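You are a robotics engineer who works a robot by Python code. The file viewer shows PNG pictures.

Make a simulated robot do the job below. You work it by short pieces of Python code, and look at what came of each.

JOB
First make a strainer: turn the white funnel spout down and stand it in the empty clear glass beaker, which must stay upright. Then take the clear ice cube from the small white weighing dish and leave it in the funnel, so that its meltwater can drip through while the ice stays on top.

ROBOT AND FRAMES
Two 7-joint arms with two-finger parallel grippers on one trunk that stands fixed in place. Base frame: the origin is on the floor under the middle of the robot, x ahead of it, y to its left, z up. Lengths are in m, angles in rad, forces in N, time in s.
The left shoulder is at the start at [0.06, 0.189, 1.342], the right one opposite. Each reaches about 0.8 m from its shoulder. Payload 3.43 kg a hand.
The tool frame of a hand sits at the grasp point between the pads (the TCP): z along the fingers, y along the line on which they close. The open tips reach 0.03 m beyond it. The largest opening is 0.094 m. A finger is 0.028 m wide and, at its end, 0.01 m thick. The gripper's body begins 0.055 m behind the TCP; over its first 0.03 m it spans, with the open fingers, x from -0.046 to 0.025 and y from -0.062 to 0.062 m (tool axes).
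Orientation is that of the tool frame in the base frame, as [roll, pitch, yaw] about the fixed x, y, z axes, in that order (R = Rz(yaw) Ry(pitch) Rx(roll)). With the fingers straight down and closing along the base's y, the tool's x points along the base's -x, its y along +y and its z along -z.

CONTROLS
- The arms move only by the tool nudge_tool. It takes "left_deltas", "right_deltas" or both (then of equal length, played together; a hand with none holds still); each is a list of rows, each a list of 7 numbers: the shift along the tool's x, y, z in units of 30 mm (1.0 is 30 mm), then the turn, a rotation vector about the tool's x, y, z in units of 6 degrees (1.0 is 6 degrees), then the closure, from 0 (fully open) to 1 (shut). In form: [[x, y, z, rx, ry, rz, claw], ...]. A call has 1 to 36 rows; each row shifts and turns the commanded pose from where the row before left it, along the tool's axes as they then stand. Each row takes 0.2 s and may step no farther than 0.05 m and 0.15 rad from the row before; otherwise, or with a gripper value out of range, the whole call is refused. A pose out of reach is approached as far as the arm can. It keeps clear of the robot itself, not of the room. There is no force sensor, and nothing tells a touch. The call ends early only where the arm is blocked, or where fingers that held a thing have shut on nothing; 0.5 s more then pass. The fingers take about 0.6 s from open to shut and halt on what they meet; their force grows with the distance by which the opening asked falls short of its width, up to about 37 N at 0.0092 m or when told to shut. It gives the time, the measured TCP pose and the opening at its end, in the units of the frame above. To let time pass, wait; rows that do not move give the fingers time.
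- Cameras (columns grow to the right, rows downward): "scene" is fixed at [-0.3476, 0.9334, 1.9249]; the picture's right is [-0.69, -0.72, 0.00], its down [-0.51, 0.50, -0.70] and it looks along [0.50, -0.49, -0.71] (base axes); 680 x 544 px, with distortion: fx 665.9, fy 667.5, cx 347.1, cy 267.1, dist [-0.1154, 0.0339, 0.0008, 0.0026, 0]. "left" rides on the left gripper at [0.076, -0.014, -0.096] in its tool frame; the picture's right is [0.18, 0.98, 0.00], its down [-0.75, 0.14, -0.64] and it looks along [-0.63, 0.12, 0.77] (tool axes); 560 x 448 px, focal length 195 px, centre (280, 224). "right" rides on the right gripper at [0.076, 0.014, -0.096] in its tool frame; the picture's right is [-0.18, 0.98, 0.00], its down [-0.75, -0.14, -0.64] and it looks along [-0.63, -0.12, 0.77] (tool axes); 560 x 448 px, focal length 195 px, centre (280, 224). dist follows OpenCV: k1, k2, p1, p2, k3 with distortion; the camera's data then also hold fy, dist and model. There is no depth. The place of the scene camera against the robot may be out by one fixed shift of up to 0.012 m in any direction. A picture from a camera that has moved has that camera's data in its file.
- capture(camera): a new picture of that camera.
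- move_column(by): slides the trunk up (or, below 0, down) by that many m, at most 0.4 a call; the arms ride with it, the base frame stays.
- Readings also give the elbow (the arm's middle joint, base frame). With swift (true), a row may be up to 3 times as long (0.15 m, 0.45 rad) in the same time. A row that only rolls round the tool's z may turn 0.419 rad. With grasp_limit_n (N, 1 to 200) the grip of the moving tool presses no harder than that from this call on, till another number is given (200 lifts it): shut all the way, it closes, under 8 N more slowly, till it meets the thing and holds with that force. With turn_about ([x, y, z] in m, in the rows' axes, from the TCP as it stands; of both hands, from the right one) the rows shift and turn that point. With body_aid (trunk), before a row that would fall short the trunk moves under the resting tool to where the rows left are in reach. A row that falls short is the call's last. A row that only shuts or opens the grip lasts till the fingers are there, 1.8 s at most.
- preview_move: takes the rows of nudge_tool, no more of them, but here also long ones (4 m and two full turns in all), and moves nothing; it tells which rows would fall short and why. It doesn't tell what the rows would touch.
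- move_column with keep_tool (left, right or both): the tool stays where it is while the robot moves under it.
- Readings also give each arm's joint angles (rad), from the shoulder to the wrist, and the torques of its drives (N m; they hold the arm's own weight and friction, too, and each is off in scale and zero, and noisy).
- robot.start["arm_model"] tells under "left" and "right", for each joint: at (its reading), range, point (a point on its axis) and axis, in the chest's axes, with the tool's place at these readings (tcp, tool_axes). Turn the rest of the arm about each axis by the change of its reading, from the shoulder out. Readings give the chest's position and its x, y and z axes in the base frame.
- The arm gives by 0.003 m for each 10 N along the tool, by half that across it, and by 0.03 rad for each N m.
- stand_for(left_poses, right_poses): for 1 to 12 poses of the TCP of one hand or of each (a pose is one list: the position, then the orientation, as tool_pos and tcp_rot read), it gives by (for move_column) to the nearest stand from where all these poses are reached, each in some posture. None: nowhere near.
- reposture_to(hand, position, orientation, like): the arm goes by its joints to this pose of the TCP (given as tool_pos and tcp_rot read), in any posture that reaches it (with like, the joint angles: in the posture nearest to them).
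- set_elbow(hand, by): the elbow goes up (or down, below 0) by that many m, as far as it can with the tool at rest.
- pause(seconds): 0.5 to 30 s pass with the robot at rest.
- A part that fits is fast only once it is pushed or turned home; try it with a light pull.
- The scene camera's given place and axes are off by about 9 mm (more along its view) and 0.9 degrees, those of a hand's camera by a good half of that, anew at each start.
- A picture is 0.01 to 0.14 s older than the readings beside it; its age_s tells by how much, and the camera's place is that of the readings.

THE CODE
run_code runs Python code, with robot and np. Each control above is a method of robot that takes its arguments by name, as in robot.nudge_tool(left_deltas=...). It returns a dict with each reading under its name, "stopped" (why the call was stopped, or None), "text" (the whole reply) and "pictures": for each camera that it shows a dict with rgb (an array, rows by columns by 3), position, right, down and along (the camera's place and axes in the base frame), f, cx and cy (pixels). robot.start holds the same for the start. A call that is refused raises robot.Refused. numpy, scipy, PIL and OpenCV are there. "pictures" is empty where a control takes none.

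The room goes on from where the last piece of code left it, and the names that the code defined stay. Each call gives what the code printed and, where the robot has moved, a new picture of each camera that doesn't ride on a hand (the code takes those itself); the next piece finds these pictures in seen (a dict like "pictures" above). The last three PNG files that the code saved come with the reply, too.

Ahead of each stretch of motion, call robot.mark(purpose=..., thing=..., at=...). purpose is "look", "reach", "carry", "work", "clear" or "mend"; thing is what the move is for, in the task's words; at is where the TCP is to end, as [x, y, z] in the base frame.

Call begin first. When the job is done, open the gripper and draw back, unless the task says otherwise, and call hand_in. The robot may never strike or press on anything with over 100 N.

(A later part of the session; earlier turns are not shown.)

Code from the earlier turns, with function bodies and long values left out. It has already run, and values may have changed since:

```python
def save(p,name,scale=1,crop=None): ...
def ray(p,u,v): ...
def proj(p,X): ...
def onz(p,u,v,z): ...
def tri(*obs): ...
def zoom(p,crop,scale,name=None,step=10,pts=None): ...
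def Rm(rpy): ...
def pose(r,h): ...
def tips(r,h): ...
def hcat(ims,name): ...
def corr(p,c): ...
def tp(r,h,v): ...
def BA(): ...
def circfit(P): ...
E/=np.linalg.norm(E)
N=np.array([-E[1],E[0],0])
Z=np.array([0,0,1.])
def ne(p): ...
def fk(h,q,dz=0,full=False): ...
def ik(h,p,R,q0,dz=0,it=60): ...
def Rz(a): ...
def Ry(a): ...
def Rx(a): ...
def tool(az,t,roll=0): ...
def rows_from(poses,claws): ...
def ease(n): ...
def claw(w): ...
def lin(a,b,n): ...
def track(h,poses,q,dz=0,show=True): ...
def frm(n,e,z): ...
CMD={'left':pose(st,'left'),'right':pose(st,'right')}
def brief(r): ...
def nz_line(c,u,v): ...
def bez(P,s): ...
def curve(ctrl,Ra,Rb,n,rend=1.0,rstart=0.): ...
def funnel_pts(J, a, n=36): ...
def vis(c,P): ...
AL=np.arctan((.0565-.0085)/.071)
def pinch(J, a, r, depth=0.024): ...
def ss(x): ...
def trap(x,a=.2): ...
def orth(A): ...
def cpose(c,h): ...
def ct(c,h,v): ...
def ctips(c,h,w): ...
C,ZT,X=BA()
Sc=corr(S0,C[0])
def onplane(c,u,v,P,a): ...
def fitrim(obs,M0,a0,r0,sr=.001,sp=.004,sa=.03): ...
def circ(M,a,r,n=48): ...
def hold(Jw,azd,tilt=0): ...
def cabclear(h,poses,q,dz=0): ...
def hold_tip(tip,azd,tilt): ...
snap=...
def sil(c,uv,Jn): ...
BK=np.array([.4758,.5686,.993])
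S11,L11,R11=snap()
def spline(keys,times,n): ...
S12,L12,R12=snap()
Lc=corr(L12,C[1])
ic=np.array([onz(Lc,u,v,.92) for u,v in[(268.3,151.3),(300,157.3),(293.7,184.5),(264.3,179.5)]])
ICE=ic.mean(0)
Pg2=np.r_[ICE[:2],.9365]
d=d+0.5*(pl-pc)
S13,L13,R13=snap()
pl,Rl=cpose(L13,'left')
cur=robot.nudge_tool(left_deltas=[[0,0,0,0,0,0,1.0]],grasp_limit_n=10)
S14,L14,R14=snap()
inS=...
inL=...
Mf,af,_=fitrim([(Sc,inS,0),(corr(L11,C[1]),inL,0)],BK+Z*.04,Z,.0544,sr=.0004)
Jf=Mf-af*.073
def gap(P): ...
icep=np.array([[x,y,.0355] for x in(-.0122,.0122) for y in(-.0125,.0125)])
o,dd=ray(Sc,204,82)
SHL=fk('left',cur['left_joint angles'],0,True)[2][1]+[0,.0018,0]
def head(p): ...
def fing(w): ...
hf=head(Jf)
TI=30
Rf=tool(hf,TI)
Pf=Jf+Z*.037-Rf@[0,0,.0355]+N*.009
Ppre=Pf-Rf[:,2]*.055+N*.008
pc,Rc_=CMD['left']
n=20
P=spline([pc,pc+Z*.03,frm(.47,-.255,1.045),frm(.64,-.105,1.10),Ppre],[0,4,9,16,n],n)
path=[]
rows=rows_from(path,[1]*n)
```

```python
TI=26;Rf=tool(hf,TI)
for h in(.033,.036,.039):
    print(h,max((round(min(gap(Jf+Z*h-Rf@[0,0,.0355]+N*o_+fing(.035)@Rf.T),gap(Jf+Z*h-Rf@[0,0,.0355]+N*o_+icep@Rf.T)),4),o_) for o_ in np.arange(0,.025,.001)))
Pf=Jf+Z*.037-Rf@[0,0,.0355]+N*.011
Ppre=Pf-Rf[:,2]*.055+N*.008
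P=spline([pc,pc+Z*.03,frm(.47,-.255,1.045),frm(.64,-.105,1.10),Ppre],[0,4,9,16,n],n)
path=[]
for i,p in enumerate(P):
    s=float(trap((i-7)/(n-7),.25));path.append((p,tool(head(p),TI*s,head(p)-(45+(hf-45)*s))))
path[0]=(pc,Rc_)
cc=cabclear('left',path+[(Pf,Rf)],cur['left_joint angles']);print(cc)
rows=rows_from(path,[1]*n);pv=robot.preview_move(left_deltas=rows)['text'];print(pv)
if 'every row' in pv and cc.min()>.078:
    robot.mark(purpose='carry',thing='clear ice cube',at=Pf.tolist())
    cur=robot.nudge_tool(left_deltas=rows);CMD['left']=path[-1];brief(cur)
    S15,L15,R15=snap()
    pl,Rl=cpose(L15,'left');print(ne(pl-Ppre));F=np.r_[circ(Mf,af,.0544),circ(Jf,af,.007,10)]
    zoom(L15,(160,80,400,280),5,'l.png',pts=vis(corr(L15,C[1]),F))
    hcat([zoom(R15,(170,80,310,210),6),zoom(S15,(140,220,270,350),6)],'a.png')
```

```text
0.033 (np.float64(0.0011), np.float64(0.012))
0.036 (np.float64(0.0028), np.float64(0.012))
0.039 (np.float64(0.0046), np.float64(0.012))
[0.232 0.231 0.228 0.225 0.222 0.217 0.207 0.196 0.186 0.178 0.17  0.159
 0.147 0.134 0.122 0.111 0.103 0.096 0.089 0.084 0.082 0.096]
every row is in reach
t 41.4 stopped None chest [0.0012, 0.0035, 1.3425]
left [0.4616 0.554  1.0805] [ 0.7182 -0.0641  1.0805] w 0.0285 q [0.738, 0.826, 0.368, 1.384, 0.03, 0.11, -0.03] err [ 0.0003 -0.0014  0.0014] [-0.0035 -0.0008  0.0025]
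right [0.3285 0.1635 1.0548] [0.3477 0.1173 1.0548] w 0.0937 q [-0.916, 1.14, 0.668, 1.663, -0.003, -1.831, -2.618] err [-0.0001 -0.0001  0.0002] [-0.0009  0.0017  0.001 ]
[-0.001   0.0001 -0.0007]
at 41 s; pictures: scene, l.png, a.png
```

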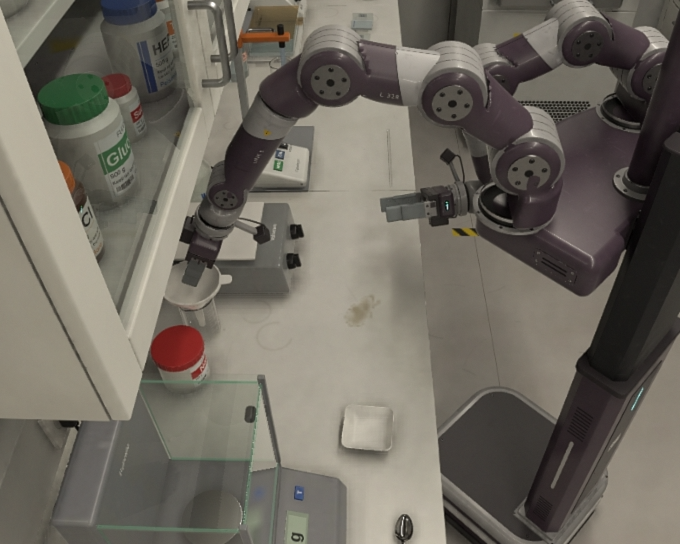

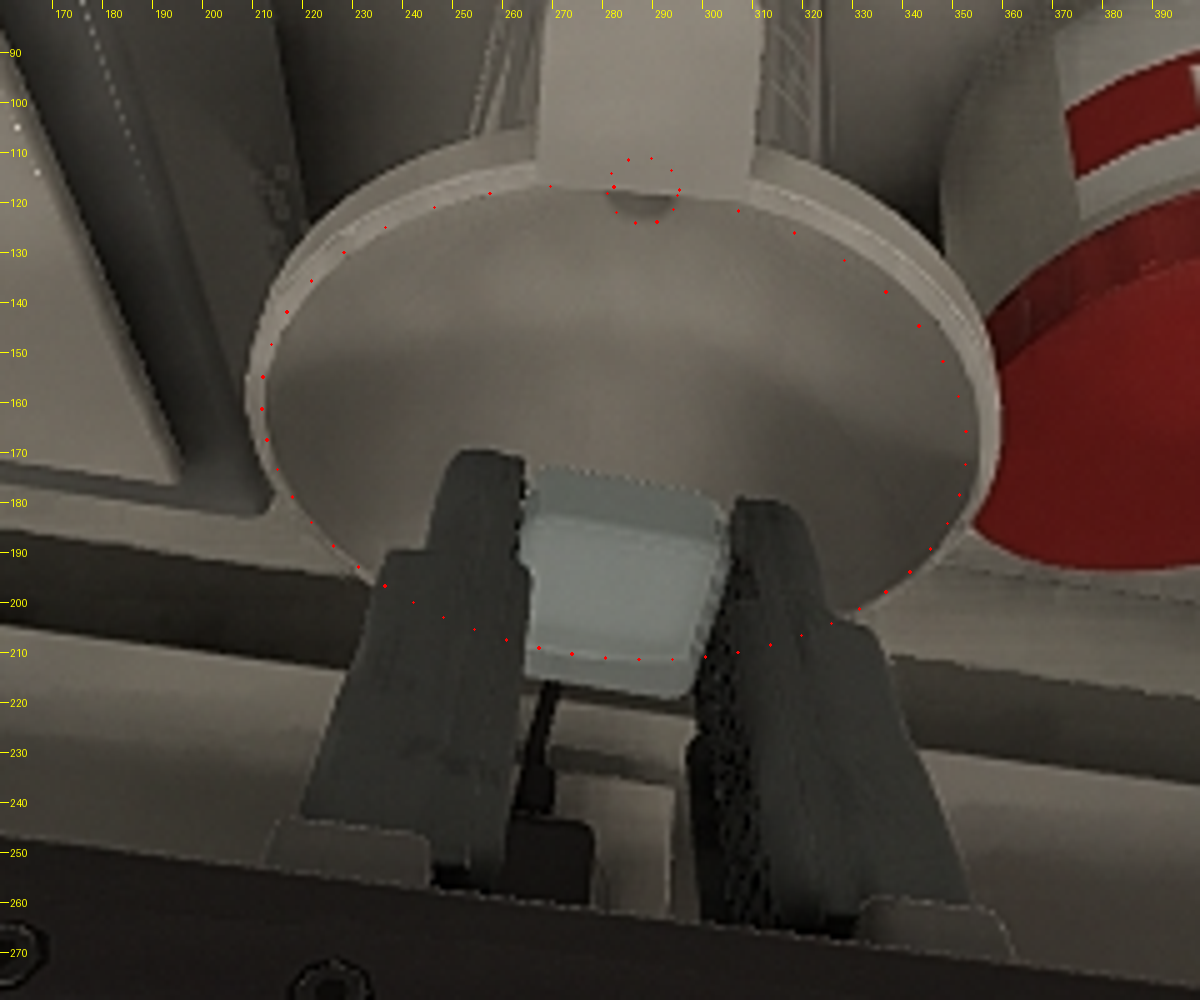

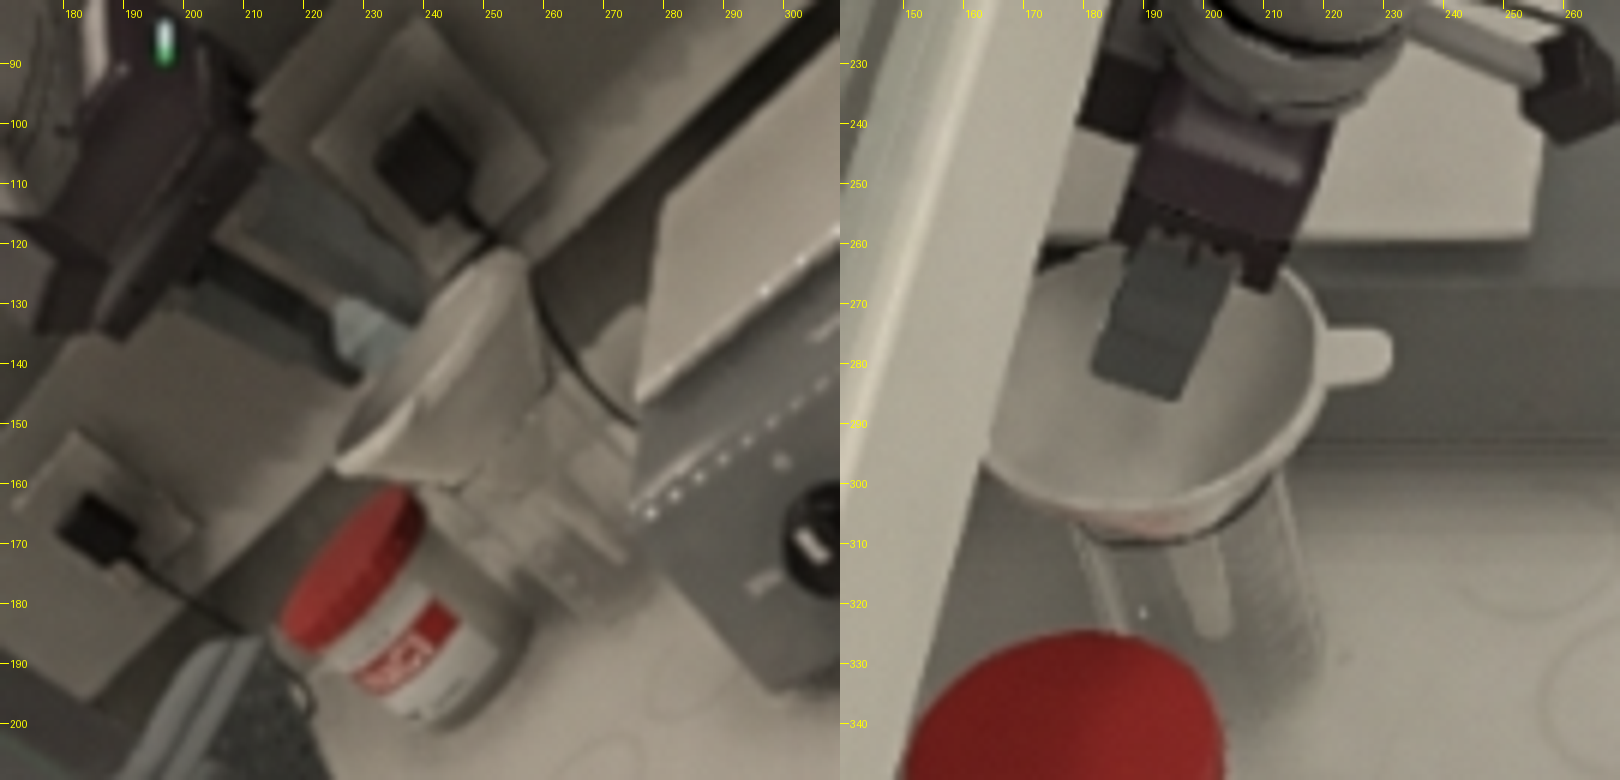

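```python
Pf=Jf+Z*.036-Rf@[0,0,.0355]+N*.0122-E*.001
path=lin(CMD['left'],(Pf,CMD['left'][1]),7)
robot.mark(purpose='carry',thing='clear ice cube',at=Pf.tolist())
cur=robot.nudge_tool(left_deltas=rows_from(path,[1]*7));CMD['left']=path[-1];brief(cur)
if cur['stopped'] is None:
    robot.mark(purpose='clear',thing='clear ice cube',at=Pf.tolist())
    cur=robot.nudge_tool(left_deltas=[[0,0,0,0,0,0,claw(.035)]]);brief(cur)
S16,L16,R16=snap()
zoom(L16,(160,100,400,300),5,'l.png',pts=vis(corr(L16,C[1]),F))
hcat([zoom(R16,(170,80,310,210),6),zoom(S16,(140,220,270,350),6)],'a.png')
```

```text
t 43.7 stopped None chest [0.0014, 0.0036, 1.3425]
left [0.4748 0.567  1.0286] [ 0.7368 -0.0639  1.0286] w 0.0285 q [0.738, 1.007, 0.349, 1.23, 0.031, 0.098, -0.031] err [ 0.0011 -0.0004 -0.0001] [-0.0028 -0.0015  0.0015]
right [0.3286 0.1636 1.0548] [0.3478 0.1173 1.0548] w 0.0937 q [-0.916, 1.14, 0.668, 1.663, -0.003, -1.831, -2.618] err [-0.     -0.      0.0002] [-0.0009  0.0017  0.001 ]
t 44.3 stopped None chest [0.0013, 0.0035, 1.3425]
left [0.475  0.5656 1.0285] [ 0.7359 -0.0628  1.0285] w 0.0347 q [0.738, 1.005, 0.349, 1.232, 0.033, 0.099, -0.033] err [ 0.0013 -0.0018 -0.0002] [-0.0055 -0.0012 -0.0004]
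right [0.3286 0.1635 1.0548] [0.3478 0.1173 1.0548] w 0.0937 q [-0.916, 1.14, 0.668, 1.663, -0.003, -1.831, -2.618] err [-0.     -0.0001  0.0002] [-0.0009  0.0017  0.001 ]
at 44 s; pictures: scene, l.png, a.png
```

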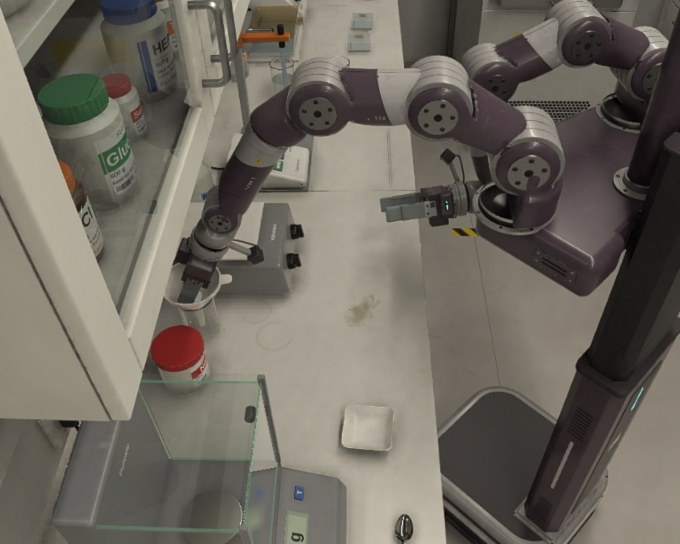

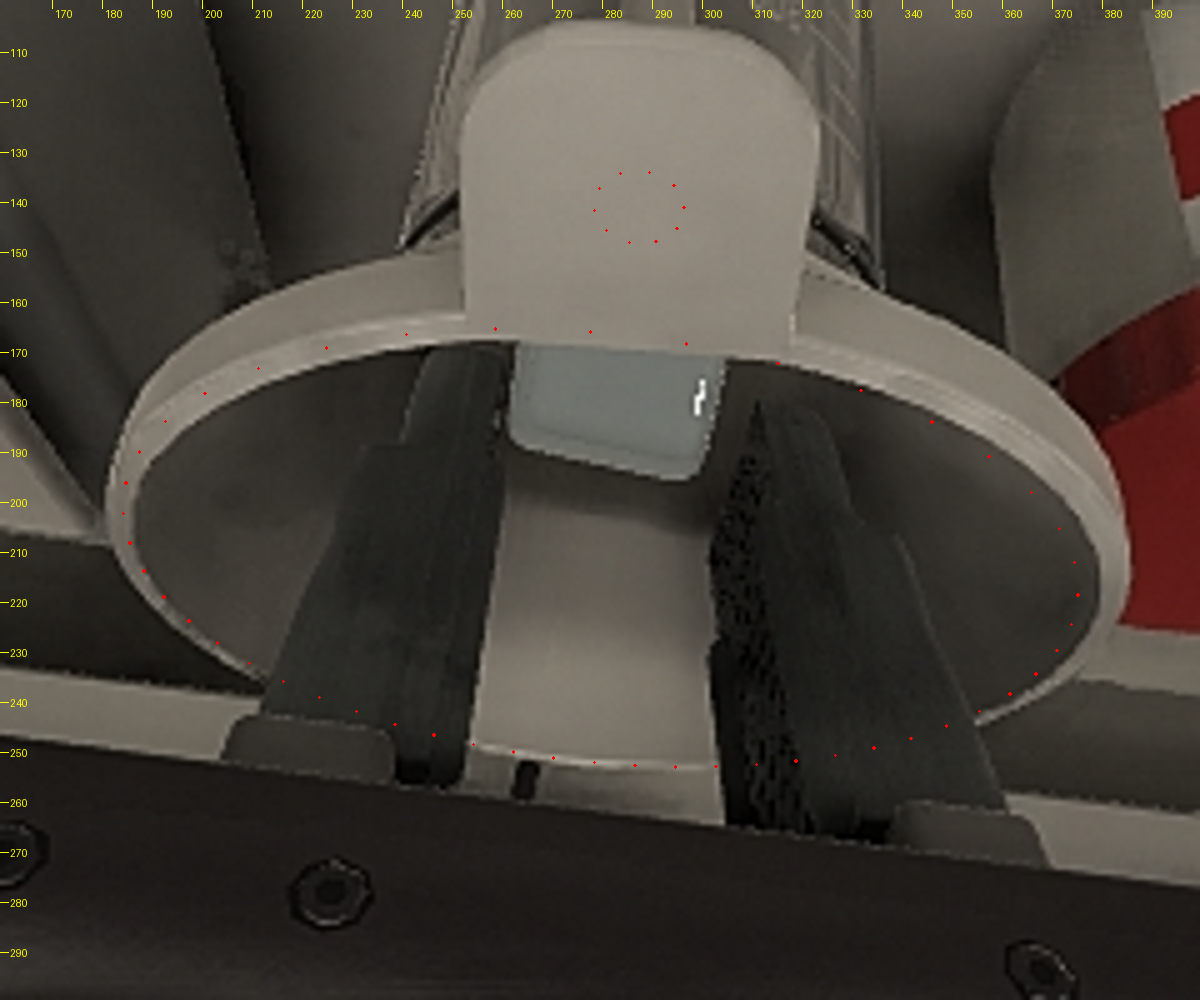

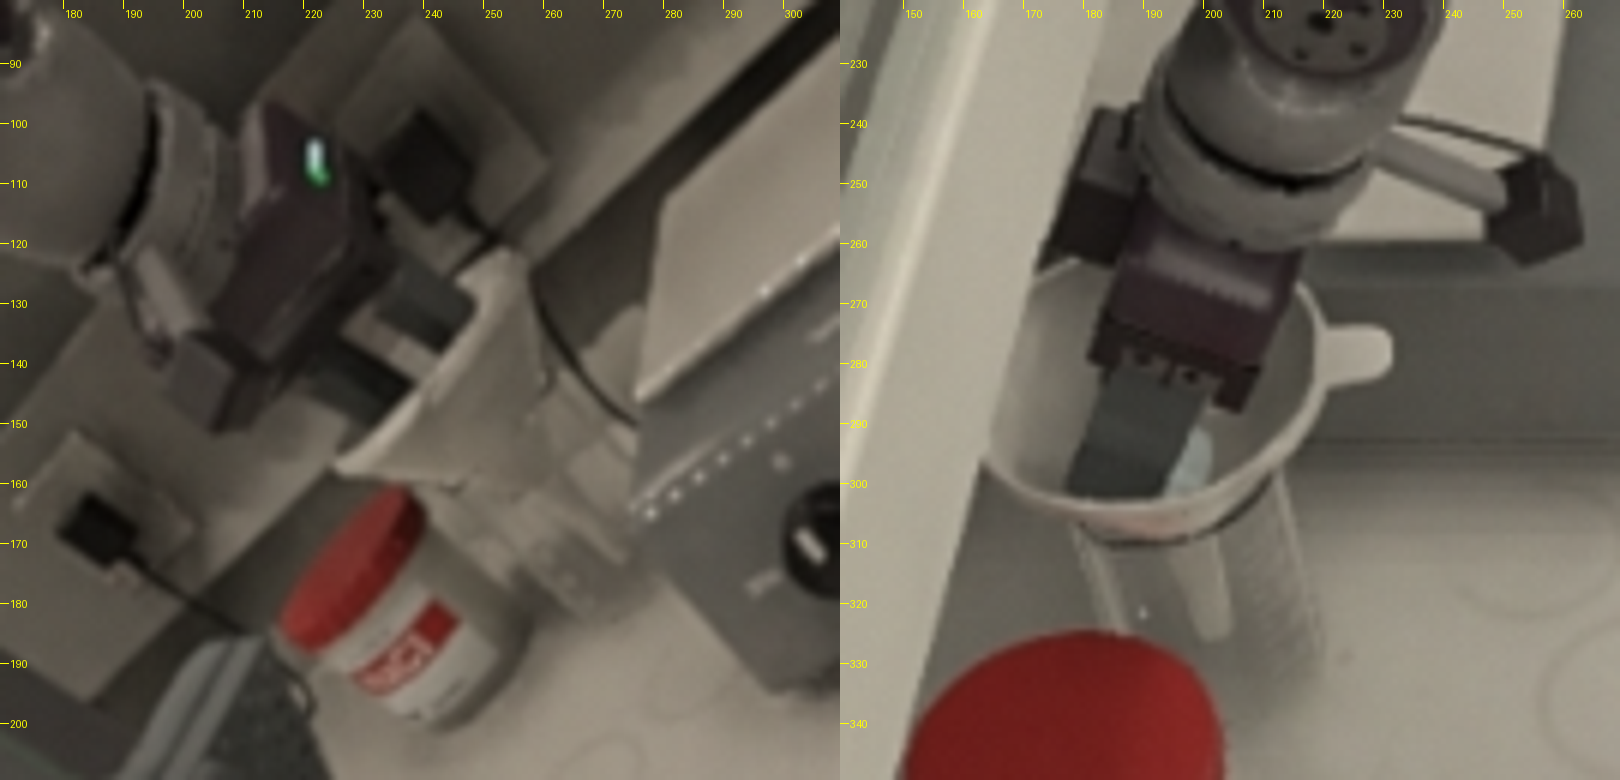

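```python
pc,Rc_=CMD['left'];n=13;Pend=frm(.55,-.073,1.135)
P=spline([pc,Ppre,frm(.665,-.067,1.108),Pend],[0,5,8,n],n)
path=[(p,Rc_) for p in P]
ws=[.035]*7+[.06,.085]+[.094]*4
print([round(float(gap(p+fing(w)@Rc_.T)),3) for p,w in zip(P[1:],ws)]);cc=cabclear('left',path,cur['left_joint angles']);print(cc)
rows=rows_from(path,[claw(w) for w in ws]);pv=robot.preview_move(left_deltas=rows)['text'];print(pv)
if 'every row' in pv and cc.min()>.075:
    robot.mark(purpose='clear',thing='clear ice cube',at=Pend.tolist())
    cur=robot.nudge_tool(left_deltas=rows);CMD['left']=path[-1];brief(cur)
    S17,L17,R17=snap()
    save(L17,'l.png',2)
    hcat([zoom(R17,(170,80,310,210),6),zoom(S17,(140,240,270,400),6)],'a.png')
```

```text
[0.004, 0.009, 0.016, 0.022, 1.0, 1.0, 1.0, 1.0, 1.0, 1.0, 1.0, 1.0, 1.0]
[0.097 0.095 0.091 0.087 0.084 0.083 0.084 0.091 0.101 0.115 0.135 0.156
 0.172 0.179]
every row is in reach
t 47.4 stopped None chest [0.0019, 0.002, 1.3423]
left [0.3376 0.4412 1.1375] [ 0.5508 -0.0723  1.1375] w 0.0938 q [0.74, 0.227, 0.623, 2.028, -0.014, -0.19, 0.012] err [0.0011 0.0001 0.0025] [-0.0048 -0.0006  0.0001]
right [0.3285 0.1637 1.0548] [0.3478 0.1171 1.0548] w 0.0937 q [-0.916, 1.14, 0.667, 1.663, -0.003, -1.827, -2.618] err [-0.0001  0.0001  0.0002] [-0.0009  0.0017  0.001 ]
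at 47 s; pictures: scene, l.png, a.png
```

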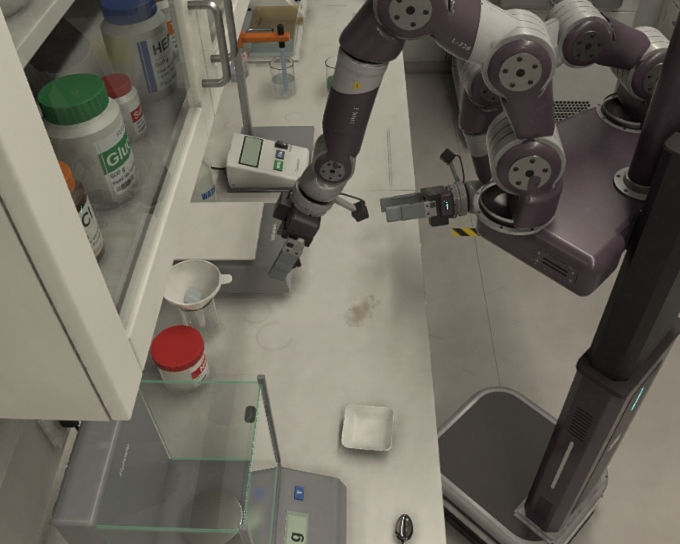

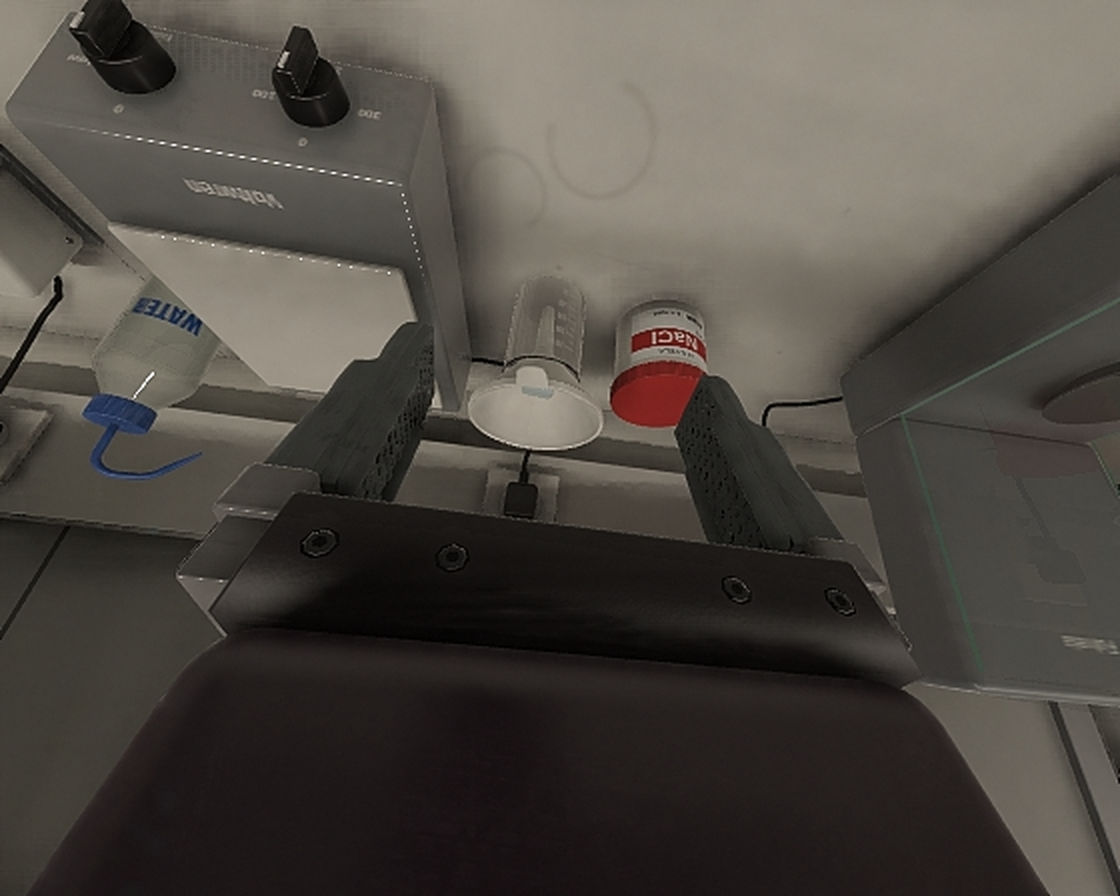

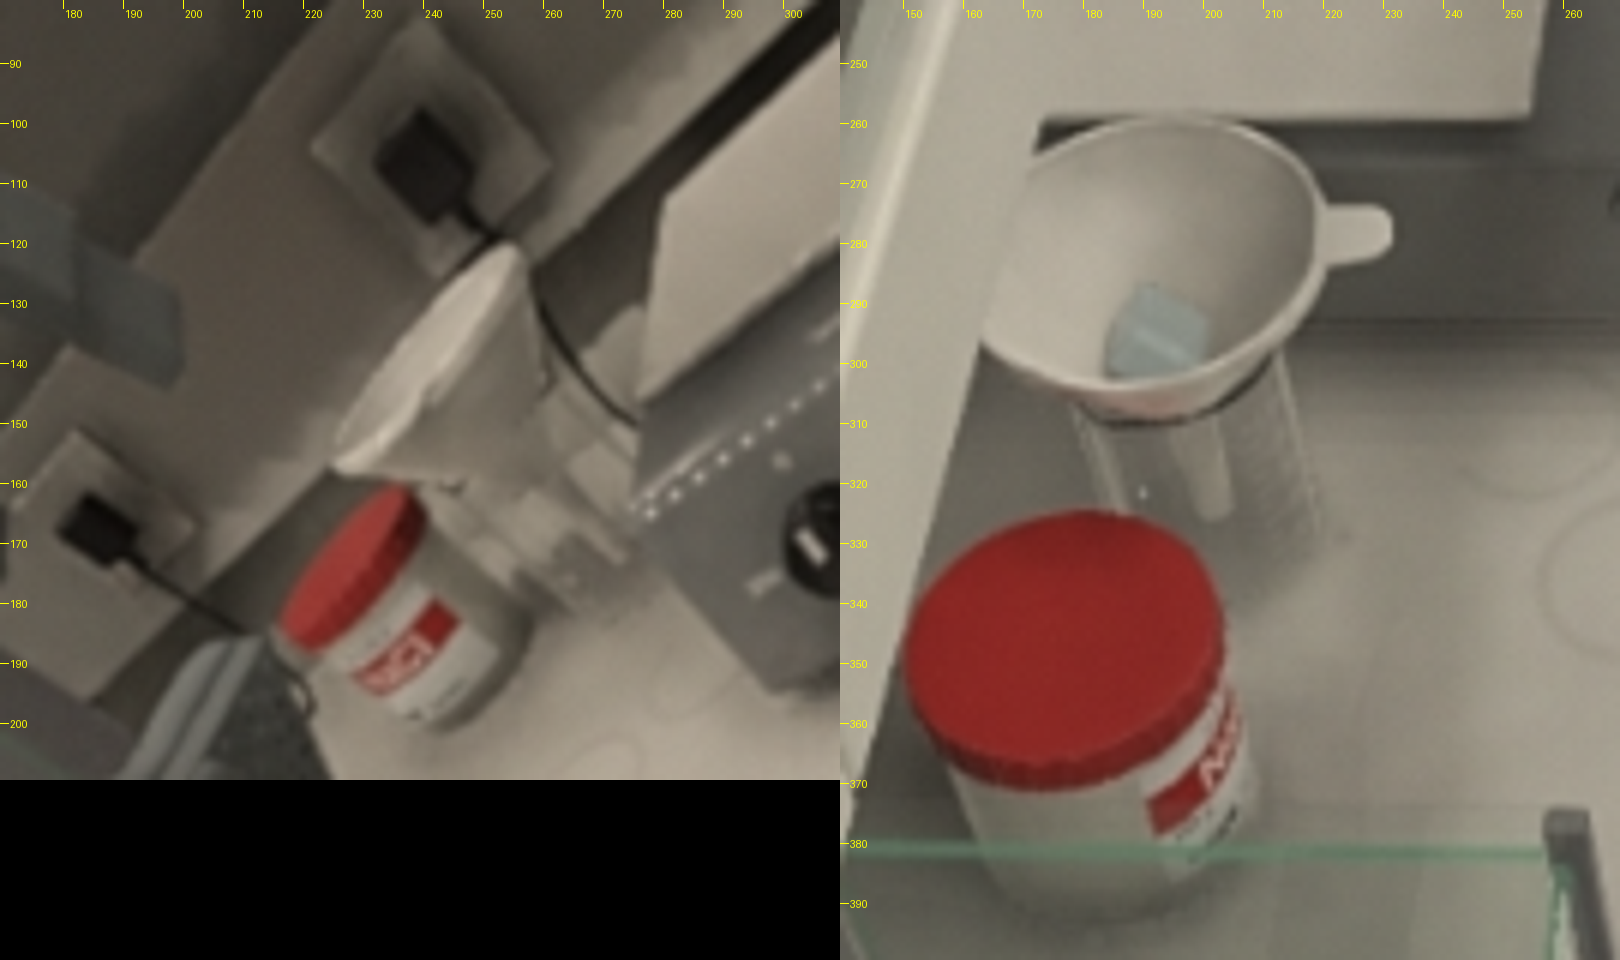

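Request:
hand_in()

```text
Handed in.
```

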